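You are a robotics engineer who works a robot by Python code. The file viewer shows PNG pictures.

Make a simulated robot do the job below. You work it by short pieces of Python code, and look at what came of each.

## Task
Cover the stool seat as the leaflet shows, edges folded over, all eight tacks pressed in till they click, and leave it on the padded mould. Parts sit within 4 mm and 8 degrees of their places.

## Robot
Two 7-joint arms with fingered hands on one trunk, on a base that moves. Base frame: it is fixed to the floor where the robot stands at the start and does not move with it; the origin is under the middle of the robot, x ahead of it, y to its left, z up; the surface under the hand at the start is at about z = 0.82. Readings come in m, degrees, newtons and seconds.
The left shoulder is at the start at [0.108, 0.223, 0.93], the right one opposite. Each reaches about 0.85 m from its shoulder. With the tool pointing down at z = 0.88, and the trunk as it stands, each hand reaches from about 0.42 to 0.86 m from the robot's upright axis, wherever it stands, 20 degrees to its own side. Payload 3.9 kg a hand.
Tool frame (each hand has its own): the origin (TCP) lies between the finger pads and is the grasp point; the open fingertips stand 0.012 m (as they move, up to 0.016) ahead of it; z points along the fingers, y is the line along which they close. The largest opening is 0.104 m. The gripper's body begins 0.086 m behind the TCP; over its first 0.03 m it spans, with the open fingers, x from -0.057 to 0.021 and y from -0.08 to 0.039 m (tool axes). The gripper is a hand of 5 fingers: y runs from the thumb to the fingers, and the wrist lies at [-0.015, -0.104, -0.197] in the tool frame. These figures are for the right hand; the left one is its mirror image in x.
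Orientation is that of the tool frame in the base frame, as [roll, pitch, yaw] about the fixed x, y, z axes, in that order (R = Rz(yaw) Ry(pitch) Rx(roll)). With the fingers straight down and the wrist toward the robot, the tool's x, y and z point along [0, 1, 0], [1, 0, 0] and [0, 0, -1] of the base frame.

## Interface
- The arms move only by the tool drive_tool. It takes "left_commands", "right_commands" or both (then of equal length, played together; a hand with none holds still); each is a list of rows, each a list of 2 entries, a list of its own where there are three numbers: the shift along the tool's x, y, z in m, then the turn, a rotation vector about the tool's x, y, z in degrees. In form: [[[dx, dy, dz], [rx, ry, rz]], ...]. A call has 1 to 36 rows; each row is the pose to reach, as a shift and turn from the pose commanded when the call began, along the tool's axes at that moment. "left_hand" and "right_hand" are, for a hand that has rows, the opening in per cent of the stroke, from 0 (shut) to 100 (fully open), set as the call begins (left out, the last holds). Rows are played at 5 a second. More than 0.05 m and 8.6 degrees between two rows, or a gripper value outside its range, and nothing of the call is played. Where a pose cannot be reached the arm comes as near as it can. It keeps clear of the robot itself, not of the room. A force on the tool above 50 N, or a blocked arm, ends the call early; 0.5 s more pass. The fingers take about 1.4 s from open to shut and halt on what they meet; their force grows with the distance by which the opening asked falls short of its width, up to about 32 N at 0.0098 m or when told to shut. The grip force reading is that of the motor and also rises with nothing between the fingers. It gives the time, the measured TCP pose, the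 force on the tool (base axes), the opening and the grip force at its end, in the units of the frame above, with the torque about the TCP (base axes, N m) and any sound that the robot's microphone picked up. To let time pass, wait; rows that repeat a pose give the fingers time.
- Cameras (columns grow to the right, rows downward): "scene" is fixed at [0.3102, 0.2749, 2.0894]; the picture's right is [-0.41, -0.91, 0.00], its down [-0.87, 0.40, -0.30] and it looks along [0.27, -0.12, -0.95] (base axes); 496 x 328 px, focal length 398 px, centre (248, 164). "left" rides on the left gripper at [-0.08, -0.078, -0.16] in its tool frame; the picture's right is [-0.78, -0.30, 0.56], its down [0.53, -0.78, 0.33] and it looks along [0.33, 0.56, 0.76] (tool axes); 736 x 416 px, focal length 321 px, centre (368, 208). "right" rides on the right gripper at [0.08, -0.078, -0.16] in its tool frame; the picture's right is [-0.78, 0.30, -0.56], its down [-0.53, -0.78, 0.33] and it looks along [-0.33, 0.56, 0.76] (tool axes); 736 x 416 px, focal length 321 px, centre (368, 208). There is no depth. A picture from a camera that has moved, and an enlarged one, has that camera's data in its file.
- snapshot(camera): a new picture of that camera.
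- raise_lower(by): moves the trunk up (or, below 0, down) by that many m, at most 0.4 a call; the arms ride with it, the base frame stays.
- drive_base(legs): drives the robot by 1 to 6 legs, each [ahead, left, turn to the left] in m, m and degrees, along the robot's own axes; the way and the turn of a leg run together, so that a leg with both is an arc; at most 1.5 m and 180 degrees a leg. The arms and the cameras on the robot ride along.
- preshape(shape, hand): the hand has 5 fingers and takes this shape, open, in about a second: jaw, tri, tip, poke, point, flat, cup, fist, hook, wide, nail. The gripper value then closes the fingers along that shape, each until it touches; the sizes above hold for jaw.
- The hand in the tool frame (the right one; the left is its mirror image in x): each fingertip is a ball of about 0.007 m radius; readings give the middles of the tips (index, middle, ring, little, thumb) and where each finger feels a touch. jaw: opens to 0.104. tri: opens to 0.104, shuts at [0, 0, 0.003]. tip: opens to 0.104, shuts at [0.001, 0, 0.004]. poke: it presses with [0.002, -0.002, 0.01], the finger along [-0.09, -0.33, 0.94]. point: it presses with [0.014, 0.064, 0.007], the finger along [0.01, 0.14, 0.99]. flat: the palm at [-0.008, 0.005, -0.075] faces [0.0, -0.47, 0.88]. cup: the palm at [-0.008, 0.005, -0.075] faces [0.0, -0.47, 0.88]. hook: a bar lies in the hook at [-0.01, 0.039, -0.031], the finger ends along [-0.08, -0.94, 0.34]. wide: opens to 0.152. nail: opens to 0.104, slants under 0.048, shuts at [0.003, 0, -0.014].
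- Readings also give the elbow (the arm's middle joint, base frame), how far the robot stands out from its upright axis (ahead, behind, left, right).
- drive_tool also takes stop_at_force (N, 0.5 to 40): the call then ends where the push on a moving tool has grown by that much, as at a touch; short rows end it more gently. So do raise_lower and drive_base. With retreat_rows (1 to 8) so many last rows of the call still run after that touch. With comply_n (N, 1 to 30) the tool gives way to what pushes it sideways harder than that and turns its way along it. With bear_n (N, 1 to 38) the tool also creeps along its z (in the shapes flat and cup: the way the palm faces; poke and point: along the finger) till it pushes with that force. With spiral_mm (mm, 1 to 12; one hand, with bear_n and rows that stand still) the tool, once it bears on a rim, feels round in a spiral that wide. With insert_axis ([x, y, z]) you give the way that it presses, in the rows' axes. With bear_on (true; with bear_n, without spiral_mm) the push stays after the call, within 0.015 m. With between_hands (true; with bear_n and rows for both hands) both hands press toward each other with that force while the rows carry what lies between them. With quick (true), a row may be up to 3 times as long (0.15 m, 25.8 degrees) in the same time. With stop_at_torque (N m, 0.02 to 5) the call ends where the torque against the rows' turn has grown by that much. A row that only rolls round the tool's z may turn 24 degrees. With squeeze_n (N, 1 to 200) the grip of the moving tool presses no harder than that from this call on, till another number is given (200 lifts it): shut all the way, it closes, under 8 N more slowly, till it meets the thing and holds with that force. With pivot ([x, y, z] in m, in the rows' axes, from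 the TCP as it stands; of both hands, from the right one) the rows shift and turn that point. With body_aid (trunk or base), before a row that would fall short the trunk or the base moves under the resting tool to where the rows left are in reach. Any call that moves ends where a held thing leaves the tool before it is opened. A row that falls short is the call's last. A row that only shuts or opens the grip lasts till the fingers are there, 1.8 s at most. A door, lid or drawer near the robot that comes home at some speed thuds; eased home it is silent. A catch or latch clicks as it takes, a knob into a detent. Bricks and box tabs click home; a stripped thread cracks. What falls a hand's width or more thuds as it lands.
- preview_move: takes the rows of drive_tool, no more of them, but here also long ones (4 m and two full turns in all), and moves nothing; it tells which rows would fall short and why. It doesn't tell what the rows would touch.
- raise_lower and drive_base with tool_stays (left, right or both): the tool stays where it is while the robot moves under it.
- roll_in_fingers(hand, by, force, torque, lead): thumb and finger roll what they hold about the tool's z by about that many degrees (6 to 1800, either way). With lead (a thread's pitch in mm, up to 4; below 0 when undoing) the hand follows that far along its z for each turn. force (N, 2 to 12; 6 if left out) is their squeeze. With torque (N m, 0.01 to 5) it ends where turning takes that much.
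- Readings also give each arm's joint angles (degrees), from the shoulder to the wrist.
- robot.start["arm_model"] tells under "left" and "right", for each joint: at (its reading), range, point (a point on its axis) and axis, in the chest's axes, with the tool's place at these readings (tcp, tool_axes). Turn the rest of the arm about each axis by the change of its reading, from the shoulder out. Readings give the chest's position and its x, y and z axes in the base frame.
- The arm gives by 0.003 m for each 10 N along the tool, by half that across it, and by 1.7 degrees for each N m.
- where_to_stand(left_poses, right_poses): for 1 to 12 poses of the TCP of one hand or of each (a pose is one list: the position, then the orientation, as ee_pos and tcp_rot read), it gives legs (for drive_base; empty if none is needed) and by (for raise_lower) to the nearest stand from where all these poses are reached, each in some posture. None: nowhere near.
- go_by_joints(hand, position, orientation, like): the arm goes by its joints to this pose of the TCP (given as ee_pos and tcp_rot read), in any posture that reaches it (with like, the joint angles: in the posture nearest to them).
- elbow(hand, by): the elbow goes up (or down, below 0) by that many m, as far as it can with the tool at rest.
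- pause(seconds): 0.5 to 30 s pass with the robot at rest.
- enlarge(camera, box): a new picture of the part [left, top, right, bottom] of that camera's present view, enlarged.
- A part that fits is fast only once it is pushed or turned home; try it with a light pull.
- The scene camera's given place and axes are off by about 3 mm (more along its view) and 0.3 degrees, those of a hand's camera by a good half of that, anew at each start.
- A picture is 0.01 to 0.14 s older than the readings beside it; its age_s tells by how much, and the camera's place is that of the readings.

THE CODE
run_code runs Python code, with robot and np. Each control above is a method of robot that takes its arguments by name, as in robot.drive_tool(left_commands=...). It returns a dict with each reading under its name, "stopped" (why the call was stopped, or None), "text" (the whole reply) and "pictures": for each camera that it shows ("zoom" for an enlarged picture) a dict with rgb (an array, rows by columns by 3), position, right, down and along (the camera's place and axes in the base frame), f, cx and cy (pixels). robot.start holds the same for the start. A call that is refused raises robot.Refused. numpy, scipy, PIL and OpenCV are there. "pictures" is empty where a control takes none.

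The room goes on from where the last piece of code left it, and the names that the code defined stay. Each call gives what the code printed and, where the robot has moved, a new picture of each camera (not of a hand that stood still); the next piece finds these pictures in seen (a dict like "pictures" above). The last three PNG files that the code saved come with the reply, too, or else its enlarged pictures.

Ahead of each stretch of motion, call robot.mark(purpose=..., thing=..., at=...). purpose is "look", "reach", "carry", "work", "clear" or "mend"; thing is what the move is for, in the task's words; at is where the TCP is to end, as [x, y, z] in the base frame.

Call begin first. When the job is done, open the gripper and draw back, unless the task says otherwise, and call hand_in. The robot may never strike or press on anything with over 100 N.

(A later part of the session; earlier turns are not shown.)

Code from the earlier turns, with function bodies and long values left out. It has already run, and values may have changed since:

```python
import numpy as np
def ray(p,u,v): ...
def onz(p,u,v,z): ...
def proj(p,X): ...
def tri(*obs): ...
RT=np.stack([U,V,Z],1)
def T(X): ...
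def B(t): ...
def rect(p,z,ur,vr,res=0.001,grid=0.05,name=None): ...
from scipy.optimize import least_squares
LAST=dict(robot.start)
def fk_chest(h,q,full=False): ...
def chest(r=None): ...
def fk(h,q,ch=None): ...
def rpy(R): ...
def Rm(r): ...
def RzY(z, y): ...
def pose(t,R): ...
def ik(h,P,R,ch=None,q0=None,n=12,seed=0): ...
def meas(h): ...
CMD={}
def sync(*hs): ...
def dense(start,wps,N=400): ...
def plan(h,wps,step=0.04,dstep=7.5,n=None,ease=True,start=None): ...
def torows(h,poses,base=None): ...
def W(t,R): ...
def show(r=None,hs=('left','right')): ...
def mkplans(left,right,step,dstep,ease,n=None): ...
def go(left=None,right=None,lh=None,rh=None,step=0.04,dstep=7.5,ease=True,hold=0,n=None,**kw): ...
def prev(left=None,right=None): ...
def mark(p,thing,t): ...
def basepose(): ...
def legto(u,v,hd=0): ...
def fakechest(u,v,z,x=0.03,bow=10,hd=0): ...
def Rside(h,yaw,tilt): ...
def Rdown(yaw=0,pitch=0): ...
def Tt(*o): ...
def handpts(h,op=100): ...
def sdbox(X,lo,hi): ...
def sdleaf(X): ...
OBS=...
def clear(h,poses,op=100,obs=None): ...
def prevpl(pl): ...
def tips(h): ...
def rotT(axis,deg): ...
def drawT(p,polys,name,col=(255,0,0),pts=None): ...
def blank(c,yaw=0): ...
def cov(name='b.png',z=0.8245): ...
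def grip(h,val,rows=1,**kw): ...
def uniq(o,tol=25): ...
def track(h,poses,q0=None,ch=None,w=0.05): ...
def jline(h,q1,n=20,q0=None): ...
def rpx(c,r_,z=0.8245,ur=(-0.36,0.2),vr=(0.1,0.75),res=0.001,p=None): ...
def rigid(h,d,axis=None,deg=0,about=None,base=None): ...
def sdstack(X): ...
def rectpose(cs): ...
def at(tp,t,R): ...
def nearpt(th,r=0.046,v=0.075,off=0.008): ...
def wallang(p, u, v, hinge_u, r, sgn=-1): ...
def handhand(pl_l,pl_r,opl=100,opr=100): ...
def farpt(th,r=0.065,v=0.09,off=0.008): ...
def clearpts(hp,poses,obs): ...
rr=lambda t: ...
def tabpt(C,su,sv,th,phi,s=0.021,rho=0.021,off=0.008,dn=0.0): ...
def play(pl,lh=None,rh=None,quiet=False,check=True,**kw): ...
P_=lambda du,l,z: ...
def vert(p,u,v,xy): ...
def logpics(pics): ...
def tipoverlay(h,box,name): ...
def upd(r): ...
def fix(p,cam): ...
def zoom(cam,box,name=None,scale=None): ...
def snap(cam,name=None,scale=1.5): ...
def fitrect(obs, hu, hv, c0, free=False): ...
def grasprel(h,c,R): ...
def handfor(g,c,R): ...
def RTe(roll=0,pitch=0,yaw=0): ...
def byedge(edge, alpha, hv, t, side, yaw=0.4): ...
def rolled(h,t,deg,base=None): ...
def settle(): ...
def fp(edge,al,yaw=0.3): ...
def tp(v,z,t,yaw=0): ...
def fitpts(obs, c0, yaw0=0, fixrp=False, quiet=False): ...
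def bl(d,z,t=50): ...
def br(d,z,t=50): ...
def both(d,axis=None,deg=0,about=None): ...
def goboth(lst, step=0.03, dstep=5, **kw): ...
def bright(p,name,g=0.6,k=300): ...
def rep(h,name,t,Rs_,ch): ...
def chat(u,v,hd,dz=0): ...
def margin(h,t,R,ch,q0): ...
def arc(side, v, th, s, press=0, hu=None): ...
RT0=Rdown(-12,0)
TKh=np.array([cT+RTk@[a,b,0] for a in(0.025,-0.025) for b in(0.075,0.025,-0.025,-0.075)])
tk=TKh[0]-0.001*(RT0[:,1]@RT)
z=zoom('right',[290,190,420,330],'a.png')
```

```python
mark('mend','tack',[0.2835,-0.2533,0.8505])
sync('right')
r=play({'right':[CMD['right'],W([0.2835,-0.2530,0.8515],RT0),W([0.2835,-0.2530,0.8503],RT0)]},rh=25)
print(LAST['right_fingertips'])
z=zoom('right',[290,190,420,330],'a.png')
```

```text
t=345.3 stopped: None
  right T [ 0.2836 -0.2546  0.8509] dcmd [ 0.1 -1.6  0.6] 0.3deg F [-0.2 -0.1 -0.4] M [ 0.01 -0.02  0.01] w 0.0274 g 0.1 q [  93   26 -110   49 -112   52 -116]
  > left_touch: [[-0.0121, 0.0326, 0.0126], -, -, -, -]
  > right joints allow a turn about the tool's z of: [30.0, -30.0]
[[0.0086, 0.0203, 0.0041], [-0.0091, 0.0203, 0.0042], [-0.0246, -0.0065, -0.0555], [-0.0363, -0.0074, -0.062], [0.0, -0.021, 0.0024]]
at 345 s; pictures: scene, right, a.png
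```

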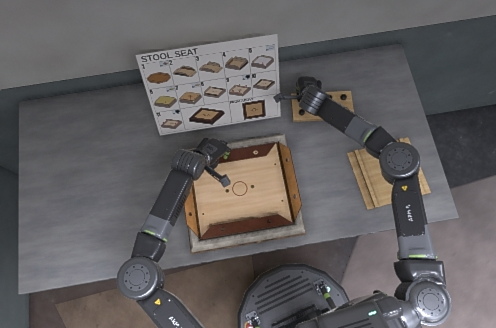

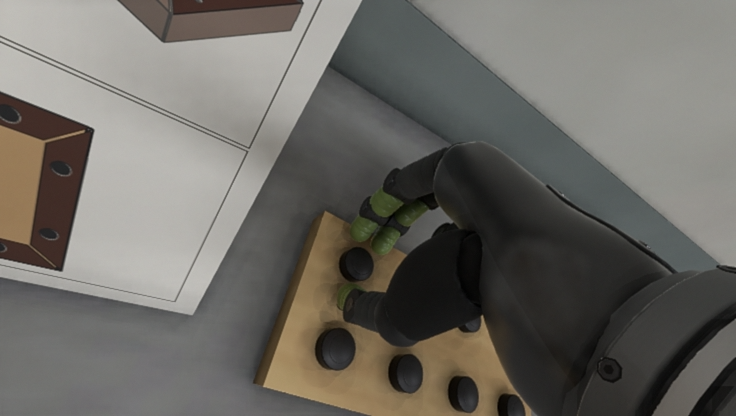

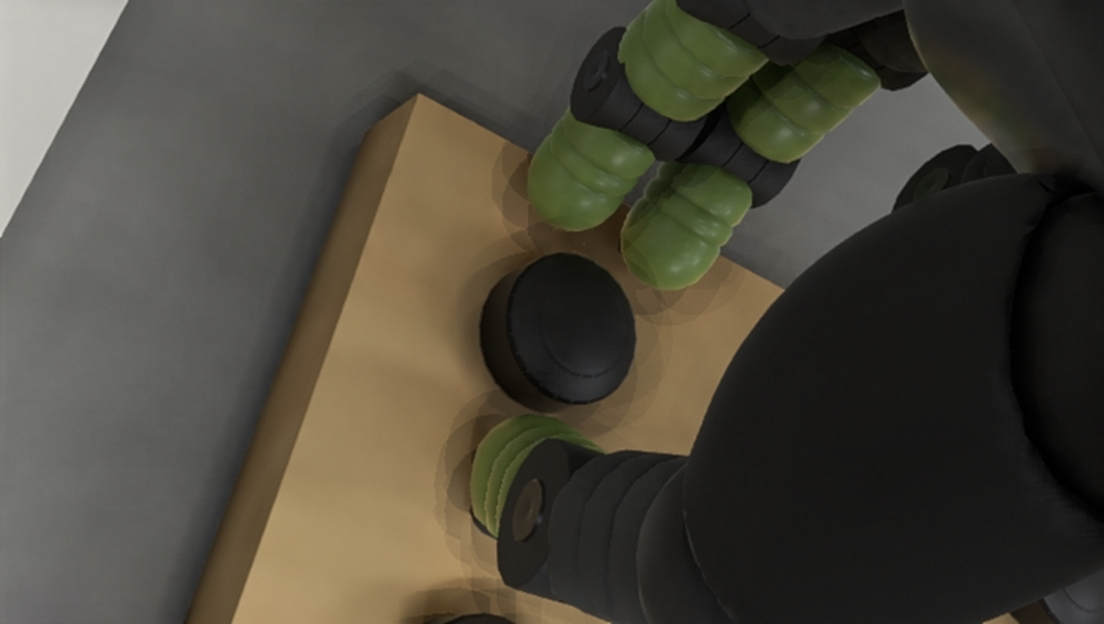

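```python
X=onz(z,571,329,0.848);P,R_=meas('right');print(T(X),R_.T@(X-P))
sync('right')
w=rigid('right',[0.0003,0.0013,-0.0007])
r=play({'right':[w,w]},quiet=True)
r=play({'right':[w]*3},rh=0,squeeze_n=10)
print(LAST['right_fingertips'])
z=zoom('right',[290,190,420,330],'a.png')
```

```text
[ 0.2825 -0.2506  0.848 ] [ 0.0037 -0.0019  0.0029]
t=347.8 stopped: None
  right T [ 0.2846 -0.252   0.8502] dcmd [0.7 1.3 0. ] 0.0deg F [ 0.3 -0.4  3.3] M [ 0.02  0.06 -0.01] w 0.014 g 10.4 q [  93   26 -110   48 -111   52 -116]
  > left_mean force: [0.33, 0.42, 1.98]
  > left_touch: [[-0.0112, 0.0321, 0.0122], -, -, -, -]
  > right_mean force: [-0.43, -0.09, 2.83]
  > right_touch: [[0.0057, 0.0088, 0.0039], [-0.0059, 0.0092, 0.0044], -, -, [-0.0002, -0.0111, 0.0053]]
  > right joints allow a turn about the tool's z of: [30.0, -30.0]
[[0.0095, 0.0128, 0.0039], [-0.0072, 0.0142, 0.0039], [-0.0249, -0.0067, -0.0641], [-0.0353, -0.0084, -0.0684], [0.0002, -0.0157, 0.0034]]
at 348 s; pictures: scene, right, a.png
```

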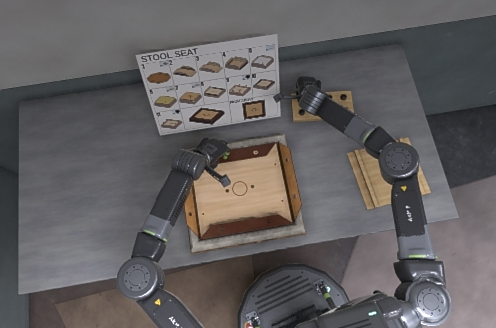

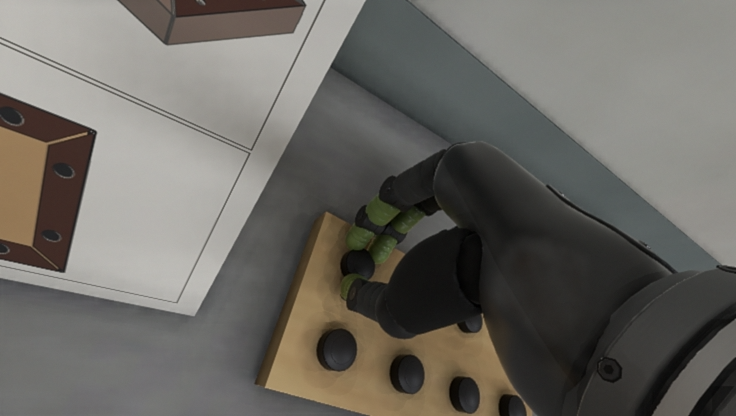

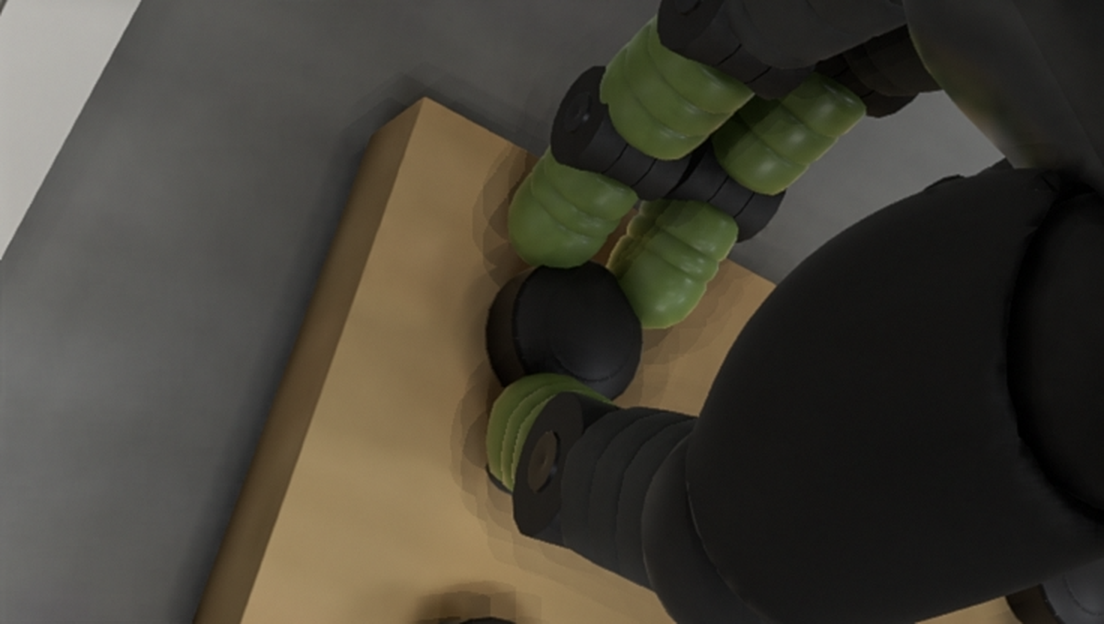

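```python
sync('right')
wr=[rigid('right',[0,0,z_]) for z_ in(0.004,0.010,0.018,0.028,0.04)]
mark('carry','tack',T(wr[-1][0]))
r=play({'right':wr})
print(LAST['right_fingertips'])
z=zoom('right',[290,190,420,330],'a.png')
z2=zoom('right',[325,240,390,295],None);bright(z2,'b.png',0.55,300)
```

```text
t=349.3 stopped: None
  right T [ 0.2828 -0.2526  0.8889] dcmd [-1.8 -0.7 -1.3] 0.0deg F [ 0.5 -0.8  0.4] M [0.   0.   0.01] w 0.0137 g 9.9 q [  97   28 -109   52 -110   56 -117]
  > left_touch: [[-0.0113, 0.0314, 0.0122], -, -, -, -]
  > right_touch: [[0.0059, 0.0092, 0.0041], [-0.0063, 0.0093, 0.0031], -, -, [-0.0012, -0.0098, 0.0043]]
  > right joints allow a turn about the tool's z of: [30.0, -30.0]
[[0.0095, 0.0128, 0.0039], [-0.0072, 0.0142, 0.0039], [-0.0246, -0.0048, -0.0642], [-0.037, -0.0057, -0.0693], [0.0002, -0.0157, 0.0034]]
at 349 s; pictures: scene, right, a.png, b.png
```

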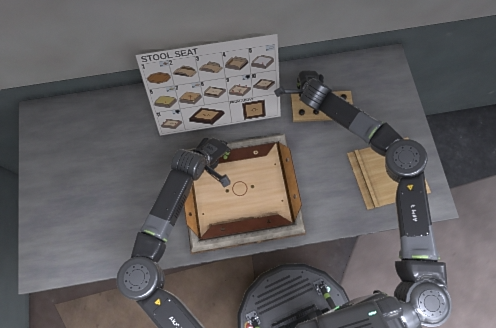

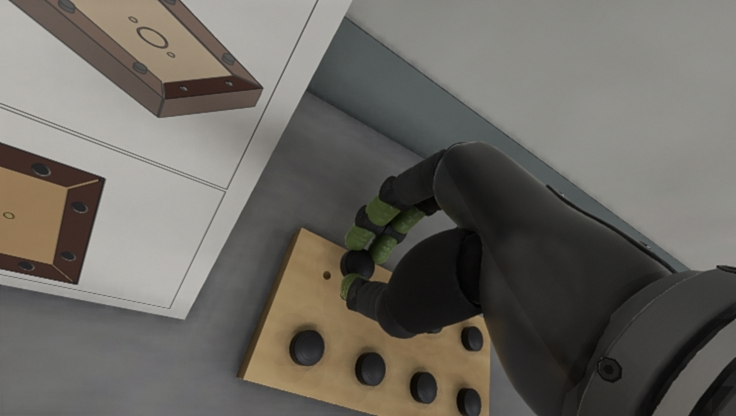

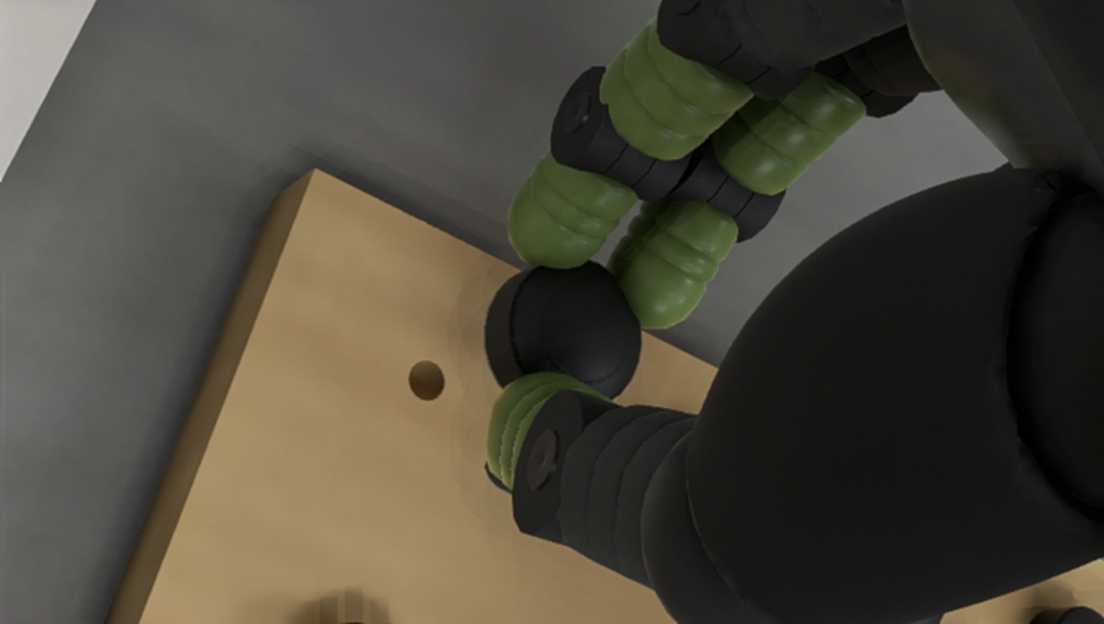

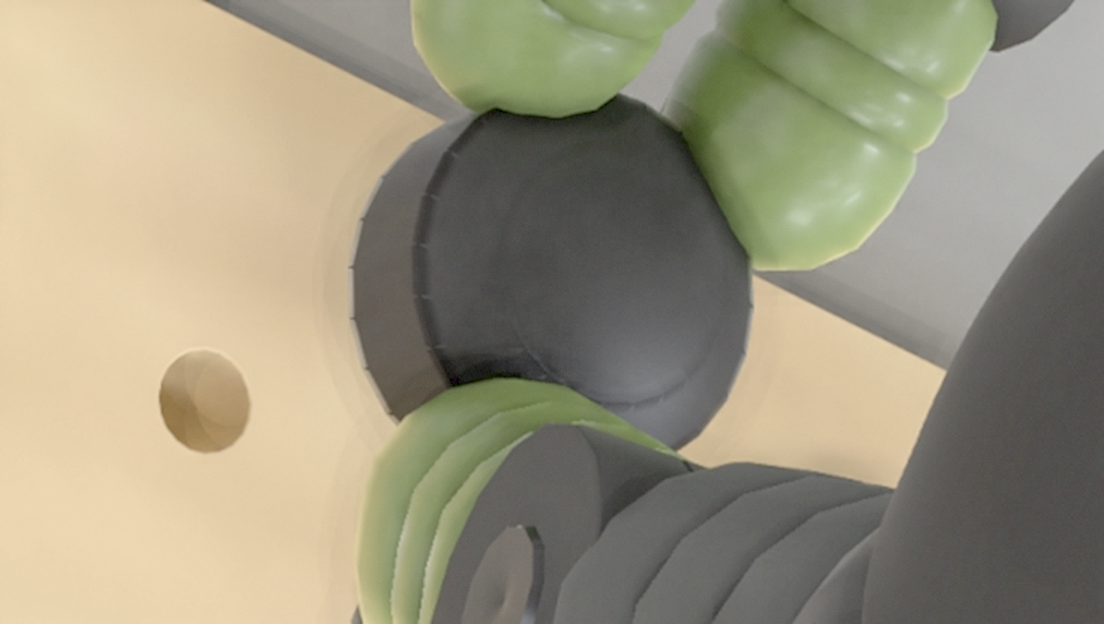

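```python
P,R_=meas('right')
Hh=onz(z2,204,400,0.8388);print('holder hole',T(Hh),'rel grasp',RT0.T@(Hh-B([0.2846,-0.252,0.8502])))
def ontool(p,u,v,zt,h='right'):
    P,R_=meas(h);o,d=ray(p,u,v);o=R_.T@(o-P);d=R_.T@d;return o+d*(zt-o[2])/d[2]
def circ(pts):
    pts=np.array(pts);s=least_squares(lambda x:np.linalg.norm(pts[:,:2]-x[:2],axis=1)-x[2],[*pts[:,:2].mean(0),0.01]);return s.x.round(4)
print('rim',circ([ontool(z2,*p,0.0045) for p in[(415,247),(428,345),(450,150),(752,310),(728,400),(620,94),(690,440)]]))
print('bottom',circ([ontool(z2,*p,0.0113) for p in[(349,268),(352,318),(366,370),(392,420),(382,176),(412,143),(445,121)]]))
print('hole dia',np.linalg.norm(onz(z2,200,348,0.8388)-onz(z2,208,453,0.8388)))
RI=Rdown(25,0)
wr=[W([0.27,-0.245,0.93],Rdown(-9,0)),W([0.19,-0.16,0.96],Rdown(8,0)),W([0.12,-0.08,0.95],Rdown(22,0)),W([0.106,-0.0655,0.926],RI)]
pl={'right':plan('right',wr,0.035,6)};prevpl(pl)
clear('right',pl['right'],15,{k:OBS[k] for k in('leaflet','box')});handhand([CMD['left']],pl['right']+[W([0.106,-0.0655,0.895],RI)],45,15)
print([np.round(q) for _,q in track('right',pl['right'])][::3])
```

```text
holder hole [ 0.284  -0.2522  0.8388] rel grasp [-0.0003 -0.0005  0.0114]
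rim [ 0.0007 -0.0006  0.0106]
bottom [ 0.0006 -0.0007  0.0107]
hole dia 0.006590857884505604
every row is in reach
right 11 {'leaflet': (0.0442, 2, [0.01, 0.038, -0.035]), 'box': (-0.008, 10, [0.006, 0.015, 0.004])}
hand-hand (0.0122, 11, [-0.085, -0.085, -0.17], [0.085, -0.085, -0.17])
[array([  98.,   27., -107.,   50., -109.,   58., -121.]), array([ 103.,   32., -104.,   69., -110.,   62., -121.]), array([ 104.,   30., -103.,   81., -112.,   63., -120.]), array([ 102.,   27., -102.,   88., -115.,   60., -119.])]
at 349 s; pictures: scene
```

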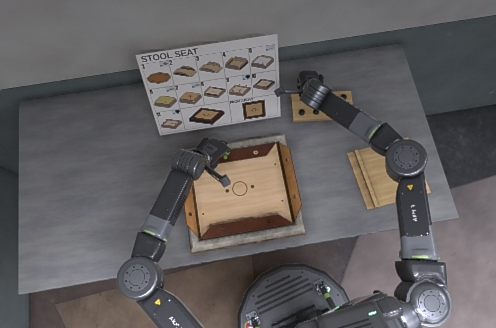

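```python
RI=Rdown(42,0)
wr=[W([0.268,-0.25,0.93],Rdown(-8,0)),W([0.19,-0.175,0.96],Rdown(15,0)),W([0.12,-0.085,0.955],Rdown(37,0)),W([0.106,-0.0655,0.926],RI)]
pl={'right':plan('right',wr,0.035,6)};prevpl(pl)
handhand([CMD['left']],pl['right']+[W([0.106,-0.0655,0.895],RI)],45,15)
mark('carry','tack',[0.106,-0.0655,0.926])
r=play(pl)
Rh_=snap('right','a.png');Lh_=snap('left','b.png')
```

```text
every row is in reach
hand-hand (0.036, 12, [-0.01, 0.047, -0.035], [0.01, 0.038, -0.035])
t=352.3 stopped: None
  right T [ 0.1043 -0.0643  0.9266] dcmd [-1.7  1.2  0.6] 0.3deg F [ 0.   0.2 -0.4] M [0.02 0.07 0.01] w 0.0136 g 10.1 q [ 101   30 -104   88 -107   49 -140]
  > left_touch: [[-0.0104, 0.0322, 0.0119], -, -, -, -]
  > right_touch: [[0.0057, 0.0094, 0.0032], [-0.0057, 0.0088, 0.0037], -, -, [0.0, -0.01, 0.0053]]
  > right joints allow a turn about the tool's z of: [120.0, -10.0]
at 352 s; pictures: scene, right, a.png, b.png
```

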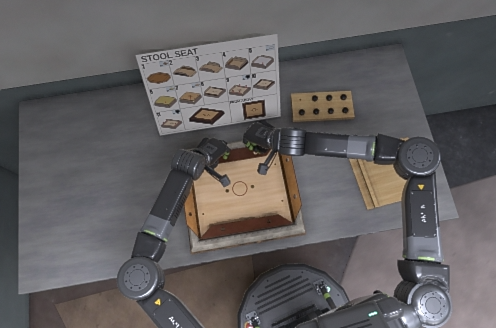

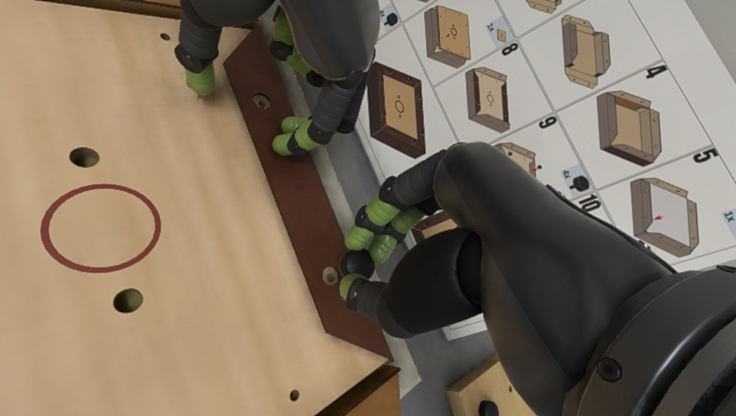

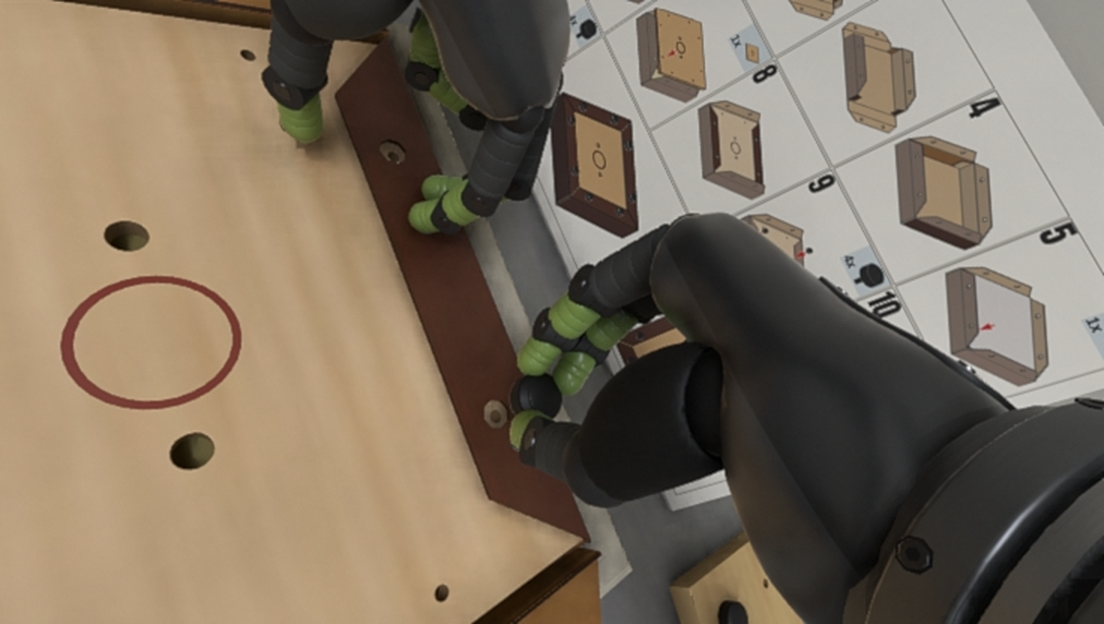

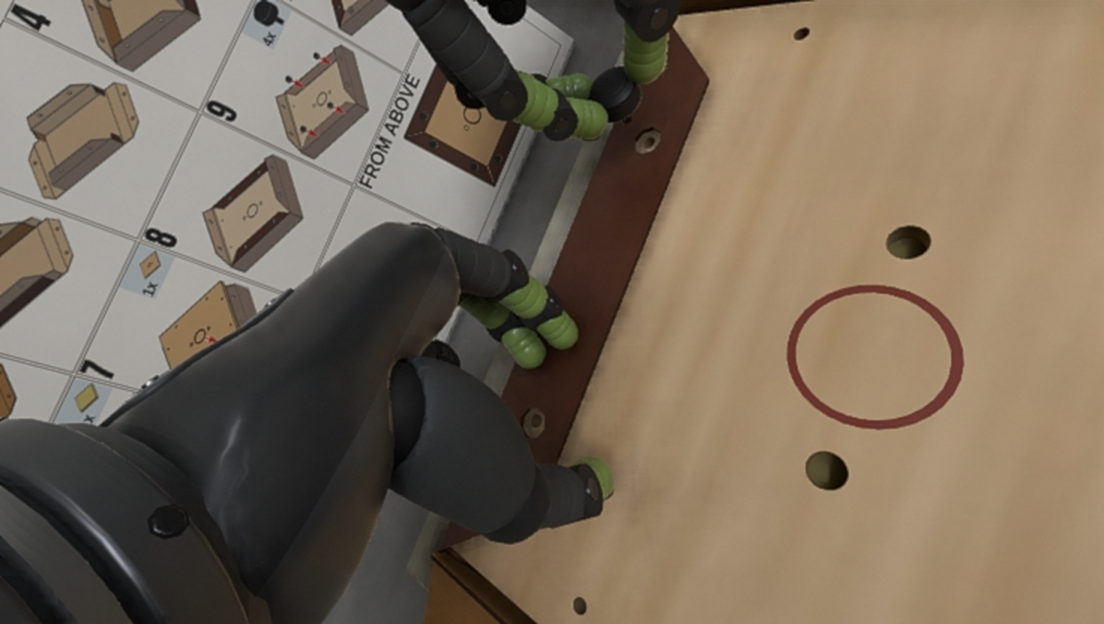

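```python
z2=zoom('right',[312,242,387,298],None);bright(z2,'a.png',0.55,300)
z3=zoom('left',[385,40,465,110],None);bright(z3,'b.png',0.55,300)
fitpts([(Rh_,126,236,(0,0.04)),(Rh_,192,451,(0,-0.04)),(Rh_,441,593,(0.06,-0.124)),(Rh_,247,55,(0.06,0.124))],[0,0,0.879],0,True)
```

```text
centre [-0.0044  0.0048  0.8788] rpy [-0.    0.    0.06] res [ 0.   0.  -0.   0.1 -0.  -0.1  0.  -0.1 -0.   0. ]
at 352 s; pictures: a.png, b.png
```

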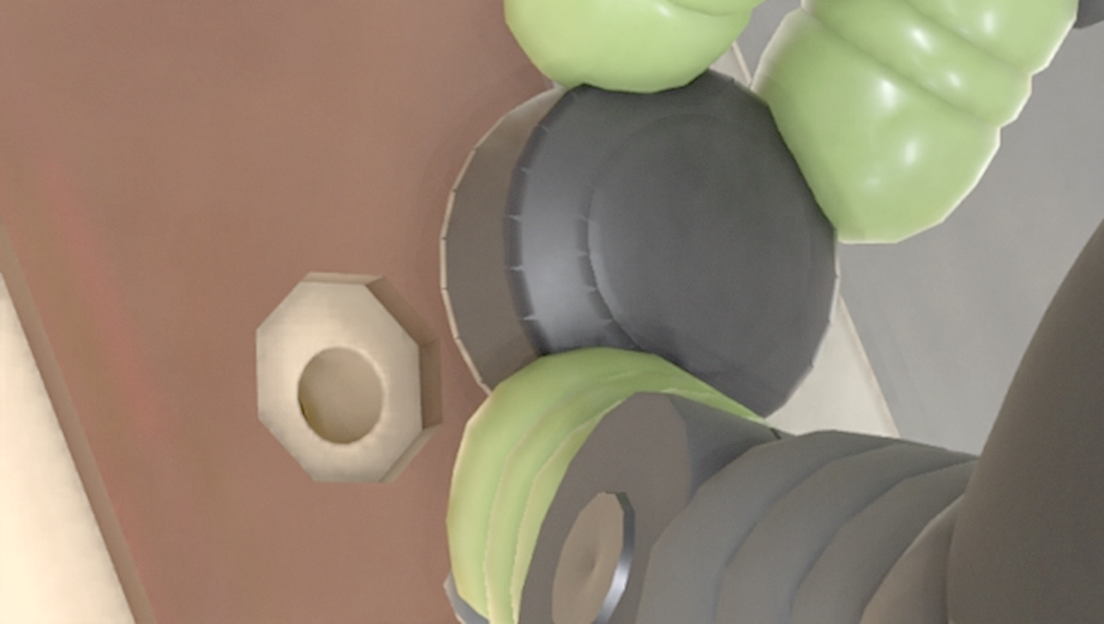

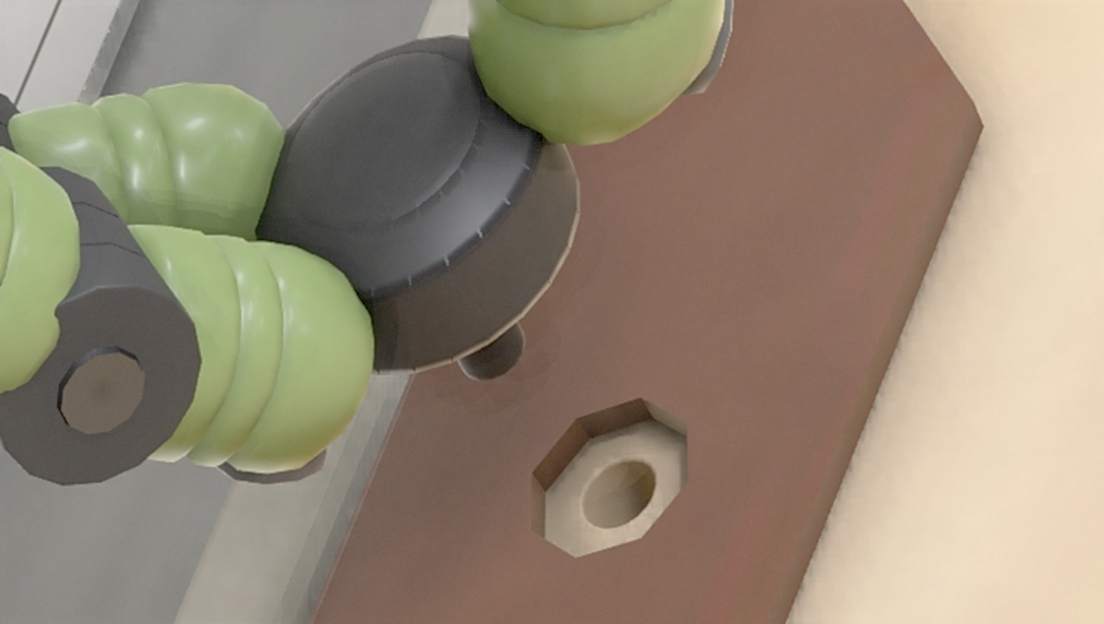

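```python
P,R_=meas('right')
rim=circ([ontool(z2,*p,0.0045) for p in[(505,218),(520,318),(538,127),(838,275),(812,370),(712,70),(770,414)]]);print('rim',rim)
bot=circ([ontool(z2,*p,0.0113) for p in[(440,240),(443,288),(457,338),(486,390),(451,192),(474,150),(506,115)]]);print('bottom',bot)
Hb=T(onz(z2,341,395,0.8788));ax_=T(P+R_@[bot[0],bot[1],0.023]);print('hole',Hb,'pin',ax_,'d',Hb-ax_)
print('hole dia',np.linalg.norm(onz(z2,338,347,0.8788)-onz(z2,343,444,0.8788)))
print('flap hole top',circ([T(onz(z2,*p,0.8828)) for p in[(310,272),(385,276),(436,340),(443,420),(392,484),(312,480),(259,416),(255,330)]]))
HL=T(onz(z3,618,494,0.8788));print('left cam hole',HL)
print('pin end by left cam',vert(z3,492,347,HL+(ax_-Hb)),'expected xy',(HL+(ax_-Hb))[:2],'head bottom z',T(P+R_@[0,0,0.0113]))
print('pin dia',np.linalg.norm(np.array([460,360])-[522,326])*np.linalg.norm(B(ax_)-z3['position'])/z3['f'])
```

```text
rim [0.0001 0.0004 0.0106]
bottom [0.0005 0.0001 0.0102]
hole [ 0.1068 -0.0653  0.8788] pin [ 0.1041 -0.0638  0.9036] d [ 0.0026 -0.0015 -0.0248]
hole dia 0.006122189998741145
flap hole top [ 0.1055 -0.0644  0.007 ]
left cam hole [ 0.105  -0.0673  0.8788]
pin end by left cam [ 0.1038 -0.0641  0.9029] expected xy [ 0.1024 -0.0658] head bottom z [ 0.1044 -0.0642  0.9153]
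pin dia 0.005554861842436154
at 352 s; pictures: none, as the robot has not moved
```

```python
goal=T(P)+[0.0024,-0.0018,0];print(goal)
sync('right')
mark('carry','tack',[goal[0],goal[1],0.894])
r=play({'right':[W([goal[0],goal[1],z_],RI) for z_ in(0.920,0.913,0.909,0.9075)]})
print('err',T(meas('right')[0])-goal)
z3=zoom('left',[385,55,465,125],None);bright(z3,'b.png',0.55,300)
```

```text
[ 0.1067 -0.0661  0.9266]
t=353.6 stopped: None
  right T [ 0.1083 -0.0667  0.9069] dcmd [ 1.5 -0.6 -0.6] 0.2deg F [-1.1 -0.7 -0.1] M [-0.03  0.01 -0.03] w 0.0137 g 9.4 q [  99   30 -104   87 -108   47 -140]
  > left_touch: [[-0.0127, 0.0318, 0.0114], -, -, -, -]
  > right_touch: [[0.0056, 0.0088, 0.0044], [-0.0062, 0.0084, 0.0046], -, -, [-0.0001, -0.0103, 0.0048]]
  > right joints allow a turn about the tool's z of: [120.0, -10.0]
err [ 0.0015 -0.0006 -0.0197]
at 354 s; pictures: scene, right, b.png
```

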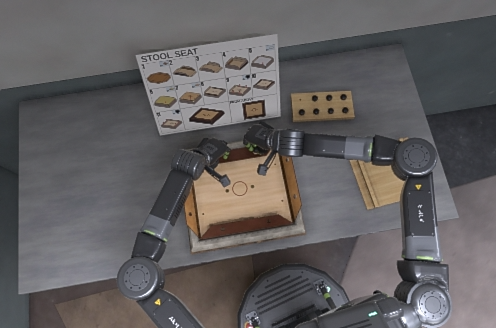

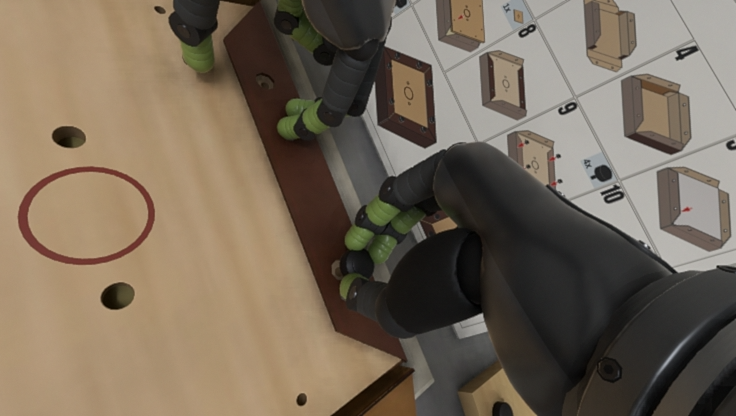

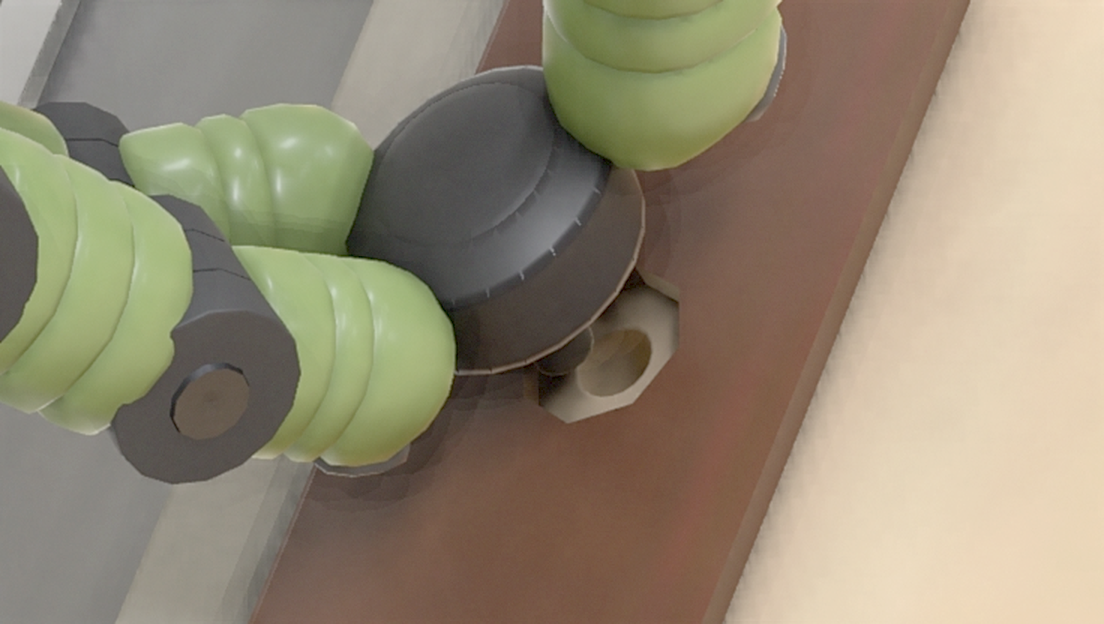

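```python
HL=T(onz(z3,614,362,0.8788));print(HL)
Pn=T(meas('right')[0])
for zz in(0.882,0.8835,0.885): print(zz,T(onz(z3,562,345,zz))-HL)
print('by readings',(Pn-goal)[:2])
```

```text
[ 0.105  -0.0674  0.8788]
0.882 [0.003  0.0007 0.0032]
0.8835 [0.002  0.0016 0.0047]
0.885 [0.001  0.0025 0.0062]
by readings [ 0.0015 -0.0006]
at 354 s; pictures: none, as the robot has not moved
```

```python
sync('right')
wr=[rigid('right',[-0.002,-0.0004,dz]) for dz in(-0.001,-0.003,-0.005,-0.007,-0.009,-0.011,-0.0125)]
mark('work','tack',T(wr[-1][0]))
r=play({'right':wr},stop_at_force=5)
z3=zoom('left',[385,55,465,125],None);bright(z3,'b.png',0.55,300)
```

```text
t=354.8 stopped: stopped in row 4 (right hand): the force on the tool changed by as much as was asked; the commanded pose now lies on the row's line, as far along as the tool got
  right T [ 0.1072 -0.0668  0.9079] dcmd [ 0.9  0.3 13.5] 0.1deg F [-0.8 -1.4  2.2] M [-0.01 -0.03 -0.01] w 0.0083 g 5.0 q [ 100   30 -104   88 -108   48 -139]
  > left_touch: [[-0.0126, 0.0317, 0.0115], -, -, -, -]
  > right_touch: [[0.0048, 0.0036, 0.0055], [-0.0048, 0.0063, 0.011], -, -, [0.0011, -0.0083, 0.0075]]
  > right joints allow a turn about the tool's z of: [120.0, -10.0]
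  > stopped in row 4 (right hand): the force on the tool changed by as much as was asked; the commanded pose now lies on the row's line, as far along as the tool got
at 355 s; pictures: scene, right, b.png
```

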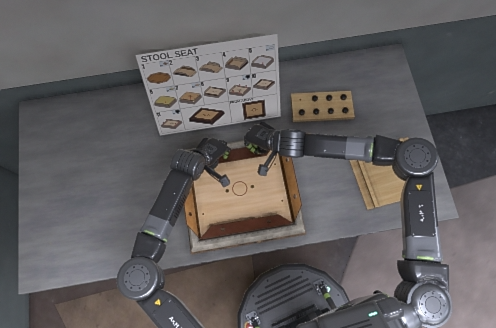

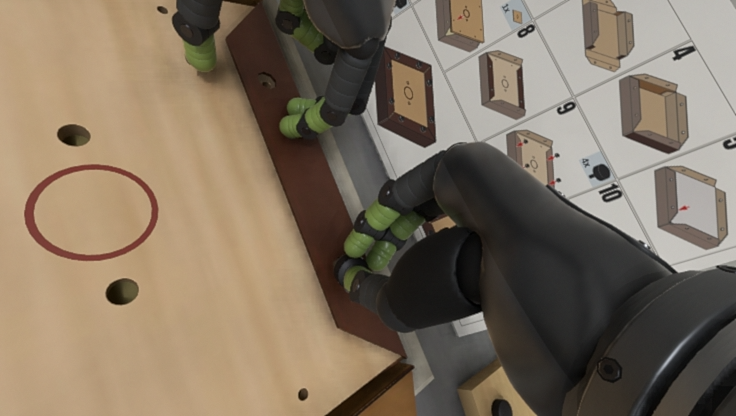

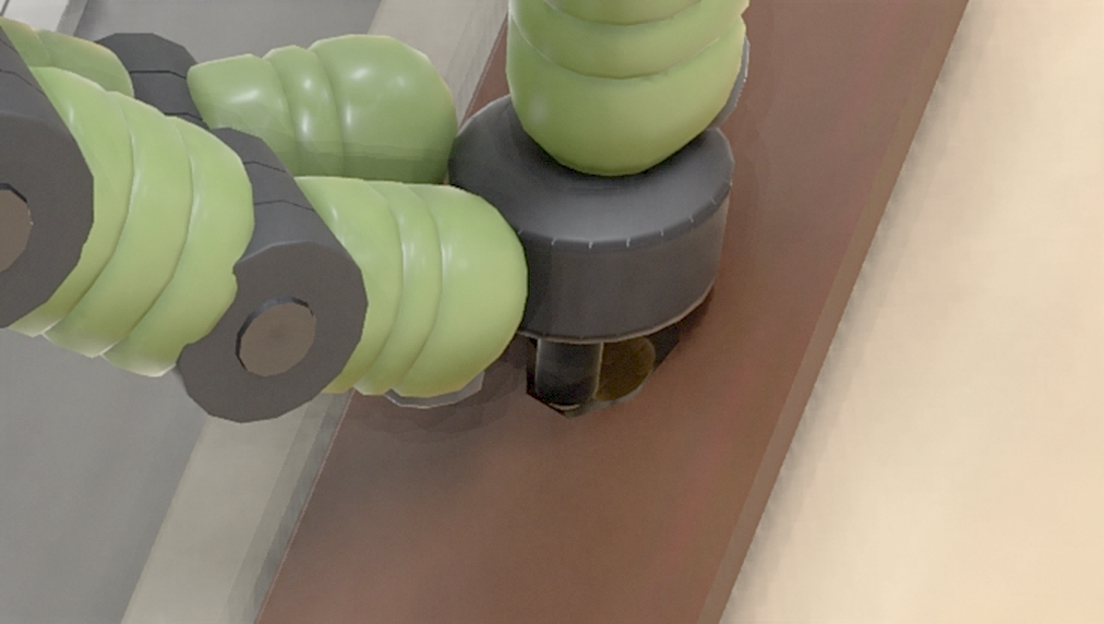

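```python
z2=zoom('right',[312,237,392,297],None);bright(z2,'a.png',0.5,310)
z3=zoom('left',[400,68,450,108],None);bright(z3,'b.png',0.5,310)
zs=zoom('scene',[240,125,275,155],None);bright(zs,'c.png',0.6,300)
print(LAST['right_fingertips'],tips('right'))
```

```text
[[0.0085, 0.0083, 0.0033], [-0.0093, 0.0092, 0.0031], [-0.0244, -0.0062, -0.0611], [-0.0371, -0.0069, -0.0668], [0.0002, -0.0097, 0.0019]] [[ 0.1077 -0.0549  0.9046]
 [ 0.1202 -0.0676  0.9048]
 [ 0.1187 -0.089   0.969 ]
 [ 0.1267 -0.0989  0.9748]
 [ 0.0998 -0.0731  0.906 ]]
at 355 s; pictures: a.png, b.png, c.png
```

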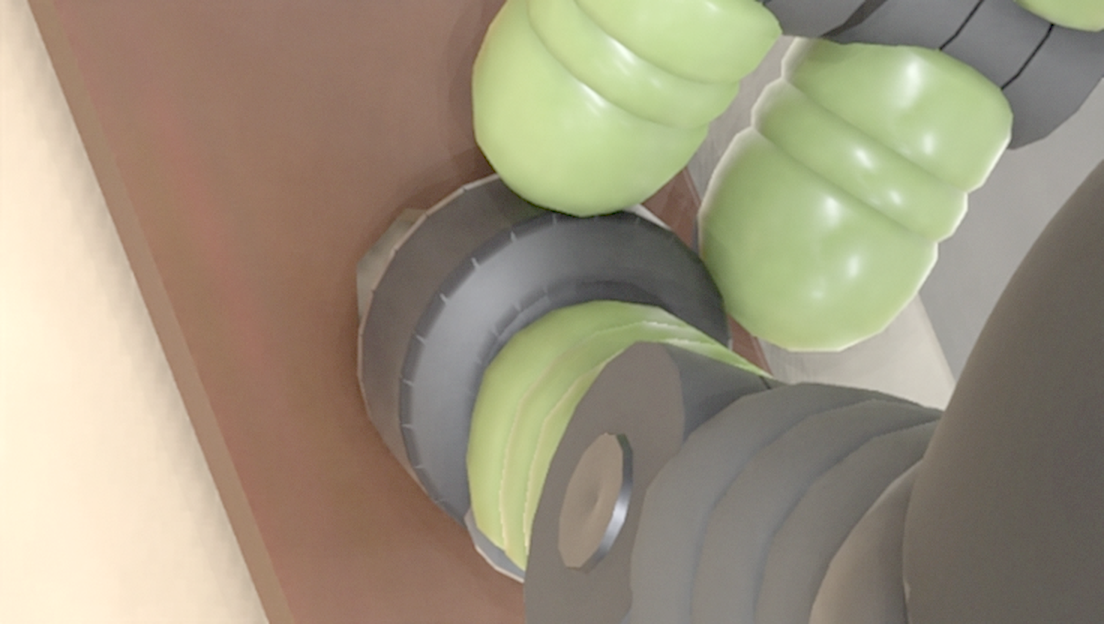

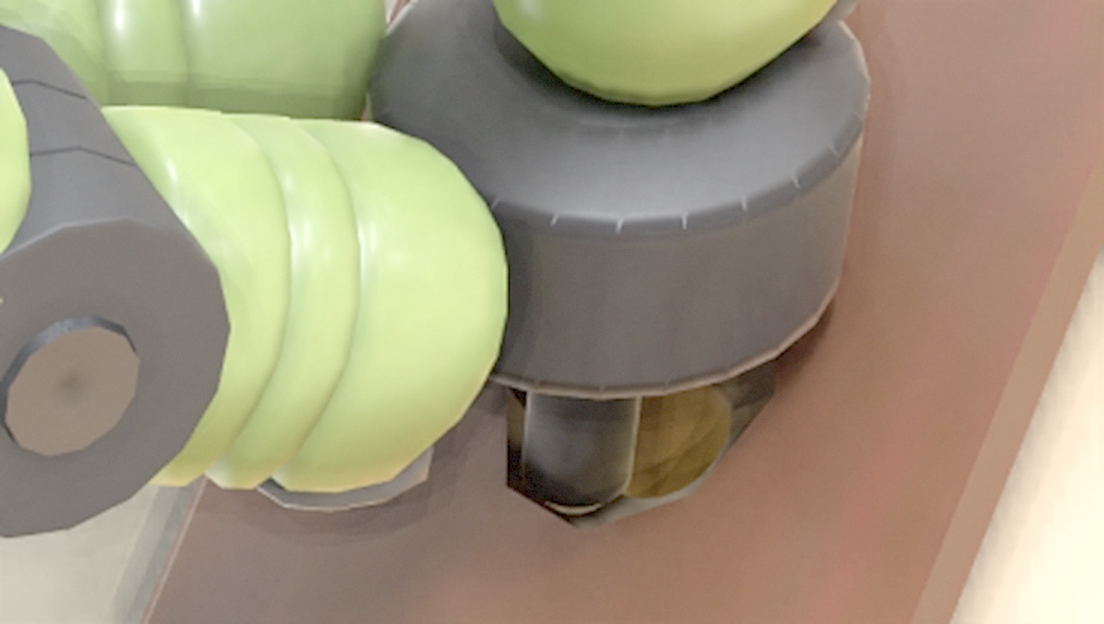

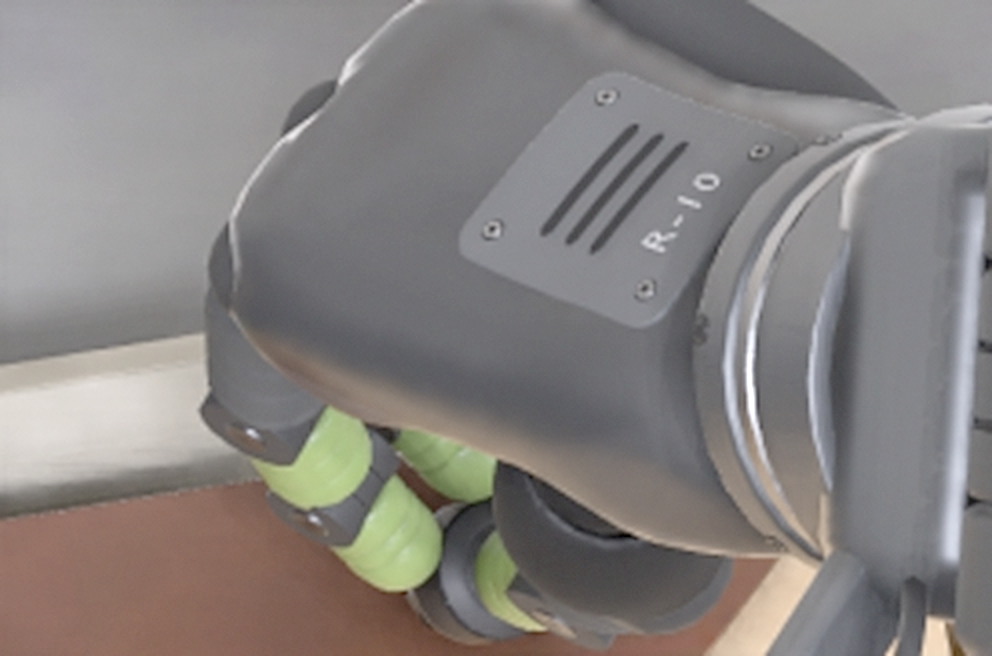

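```python
def rayT(p,u,v,off=(0,0,0)):
    o,d=ray(p,u,v);d=d@RT;return T(o)+np.array(off),d/np.linalg.norm(d)
def fittack(obs,c0,a0=(0,0),r=0.0105):
    # obs: (o,d,h,rad): ray must pass through circle of radius rad at depth h below the rim
    def axis(x): a=np.array([x[3],x[4],1.0]);return a/np.linalg.norm(a)
    def f(x):
        a=axis(x);e=[]
        for o,d,h,rad in obs:
            c=x[:3]-h*a;X=o+d*((c-o)@a)/(d@a);q=X-c
            if rad>0:
                n=q/np.linalg.norm(q);w=abs(d@a)/np.sqrt((d@a)**2+(d@n)**2);e.append((np.linalg.norm(q)-rad)*1000*w)
            else: e+=list(np.cross(c-o,d)*1000)
        return np.array(e)
    s=least_squares(f,np.r_[c0,a0]);a=axis(s.x)
    print('rim centre',s.x[:3],'axis',a,'tilt',np.degrees(np.arccos(a[2])).round(1),'rms',np.sqrt((s.fun**2).mean()).round(2));return s.x[:3],a
offL=(0.0018,0.002,0)
oL=[(*rayT(z3,*p,offL),0,0.0105) for p in[(497,208),(556,222),(620,229),(685,224),(746,209),(798,185),(836,151),(861,112)]]+[(*rayT(z3,*p,offL),0.0068,0.0105) for p in[(492,380),(542,391),(602,397),(667,393),(728,380),(779,355),(817,324),(838,287)]]
oR=[(*rayT(z2,*p),0,0.0105) for p in[(400,380),(410,335),(435,294),(469,257),(512,229),(556,214),(638,213),(401,428),(416,469),(700,255),(728,320)]]+[(*rayT(z2,*p),0.0068,0.0105) for p in[(358,370),(361,328),(373,290),(395,245),(426,212),(463,186),(497,174),(368,412)]]
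for o in(oL,oR,oL+oR): c,a=fittack(o,[0.104,-0.068,0.899],(-0.3,-0.3))
o,d=rayT(z3,575,492,offL)
for L in(0.010,0.011,0.012,0.013,0.014):
    e=c-(0.0068+L)*a;print(L,e,np.linalg.norm(np.cross(e-o,d)).round(4))
P,R_=meas('right')
for t in LAST['right_touch']:
    if t is not None and t!='-':
        X=T(P+R_@np.array(t));q=X-c;print(X,'h',(q@a).round(4),'r',np.linalg.norm(q-(q@a)*a).round(4))
print('hole',Hb)
```

```text
rim centre [ 0.0947 -0.0584  0.9122] axis [-0.2542 -0.5508  0.795 ] tilt 37.3 rms 0.14
rim centre [ 0.1037 -0.0694  0.8992] axis [-0.2947 -0.4959  0.8168] tilt 35.2 rms 0.09
rim centre [ 0.1062 -0.0693  0.895 ] axis [-0.2563 -0.5294  0.8087] tilt 36.0 rms 0.3
0.01 [ 0.1105 -0.0604  0.8814] 0.0013
0.011 [ 0.1107 -0.0598  0.8806] 0.0007
0.012 [ 0.111  -0.0593  0.8798] 0.0009
0.013 [ 0.1112 -0.0588  0.879 ] 0.0017
0.014 [ 0.1115 -0.0582  0.8782] 0.0025
[ 0.1067 -0.0608  0.9024] h 0.0014 r 0.0112
[ 0.1151 -0.0661  0.8969] h -0.0024 r 0.0093
[ 0.1003 -0.0715  0.9004] h 0.007 r 0.0044
hole [ 0.1068 -0.0653  0.8788]
at 355 s; pictures: none, as the robot has not moved
```

```python
sync('right')
mark('mend','tack',T(CMD['right'][0])+[0,0,0.02])
r=play({'right':[CMD['right']]*3},rh=20,quiet=True)
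z3=zoom('left',[390,58,470,128],None);bright(z3,'b.png',0.5,310)
z2=zoom('right',[302,227,402,307],None);bright(z2,'a.png',0.5,310)
show(r,('right',))
```

```text
t=357.6 stopped: None
  right T [ 0.1072 -0.0663  0.9067] dcmd [-0.   0.4 -1.2] 0.3deg F [-0.1 -0.3  0.4] M [ 0.01 -0.04 -0.02] w 0.0184 g 0.1 q [  99   30 -104   88 -108   48 -139]
  > left_mean force: [0.07, -0.41, 2.11]
  > left_touch: [[-0.0116, 0.0315, 0.0127], -, -, -, -]
  > right_mean force: [-0.14, -0.23, 0.36]
  > right joints allow a turn about the tool's z of: [130.0, -10.0]
at 358 s; pictures: scene, right, b.png, a.png
```

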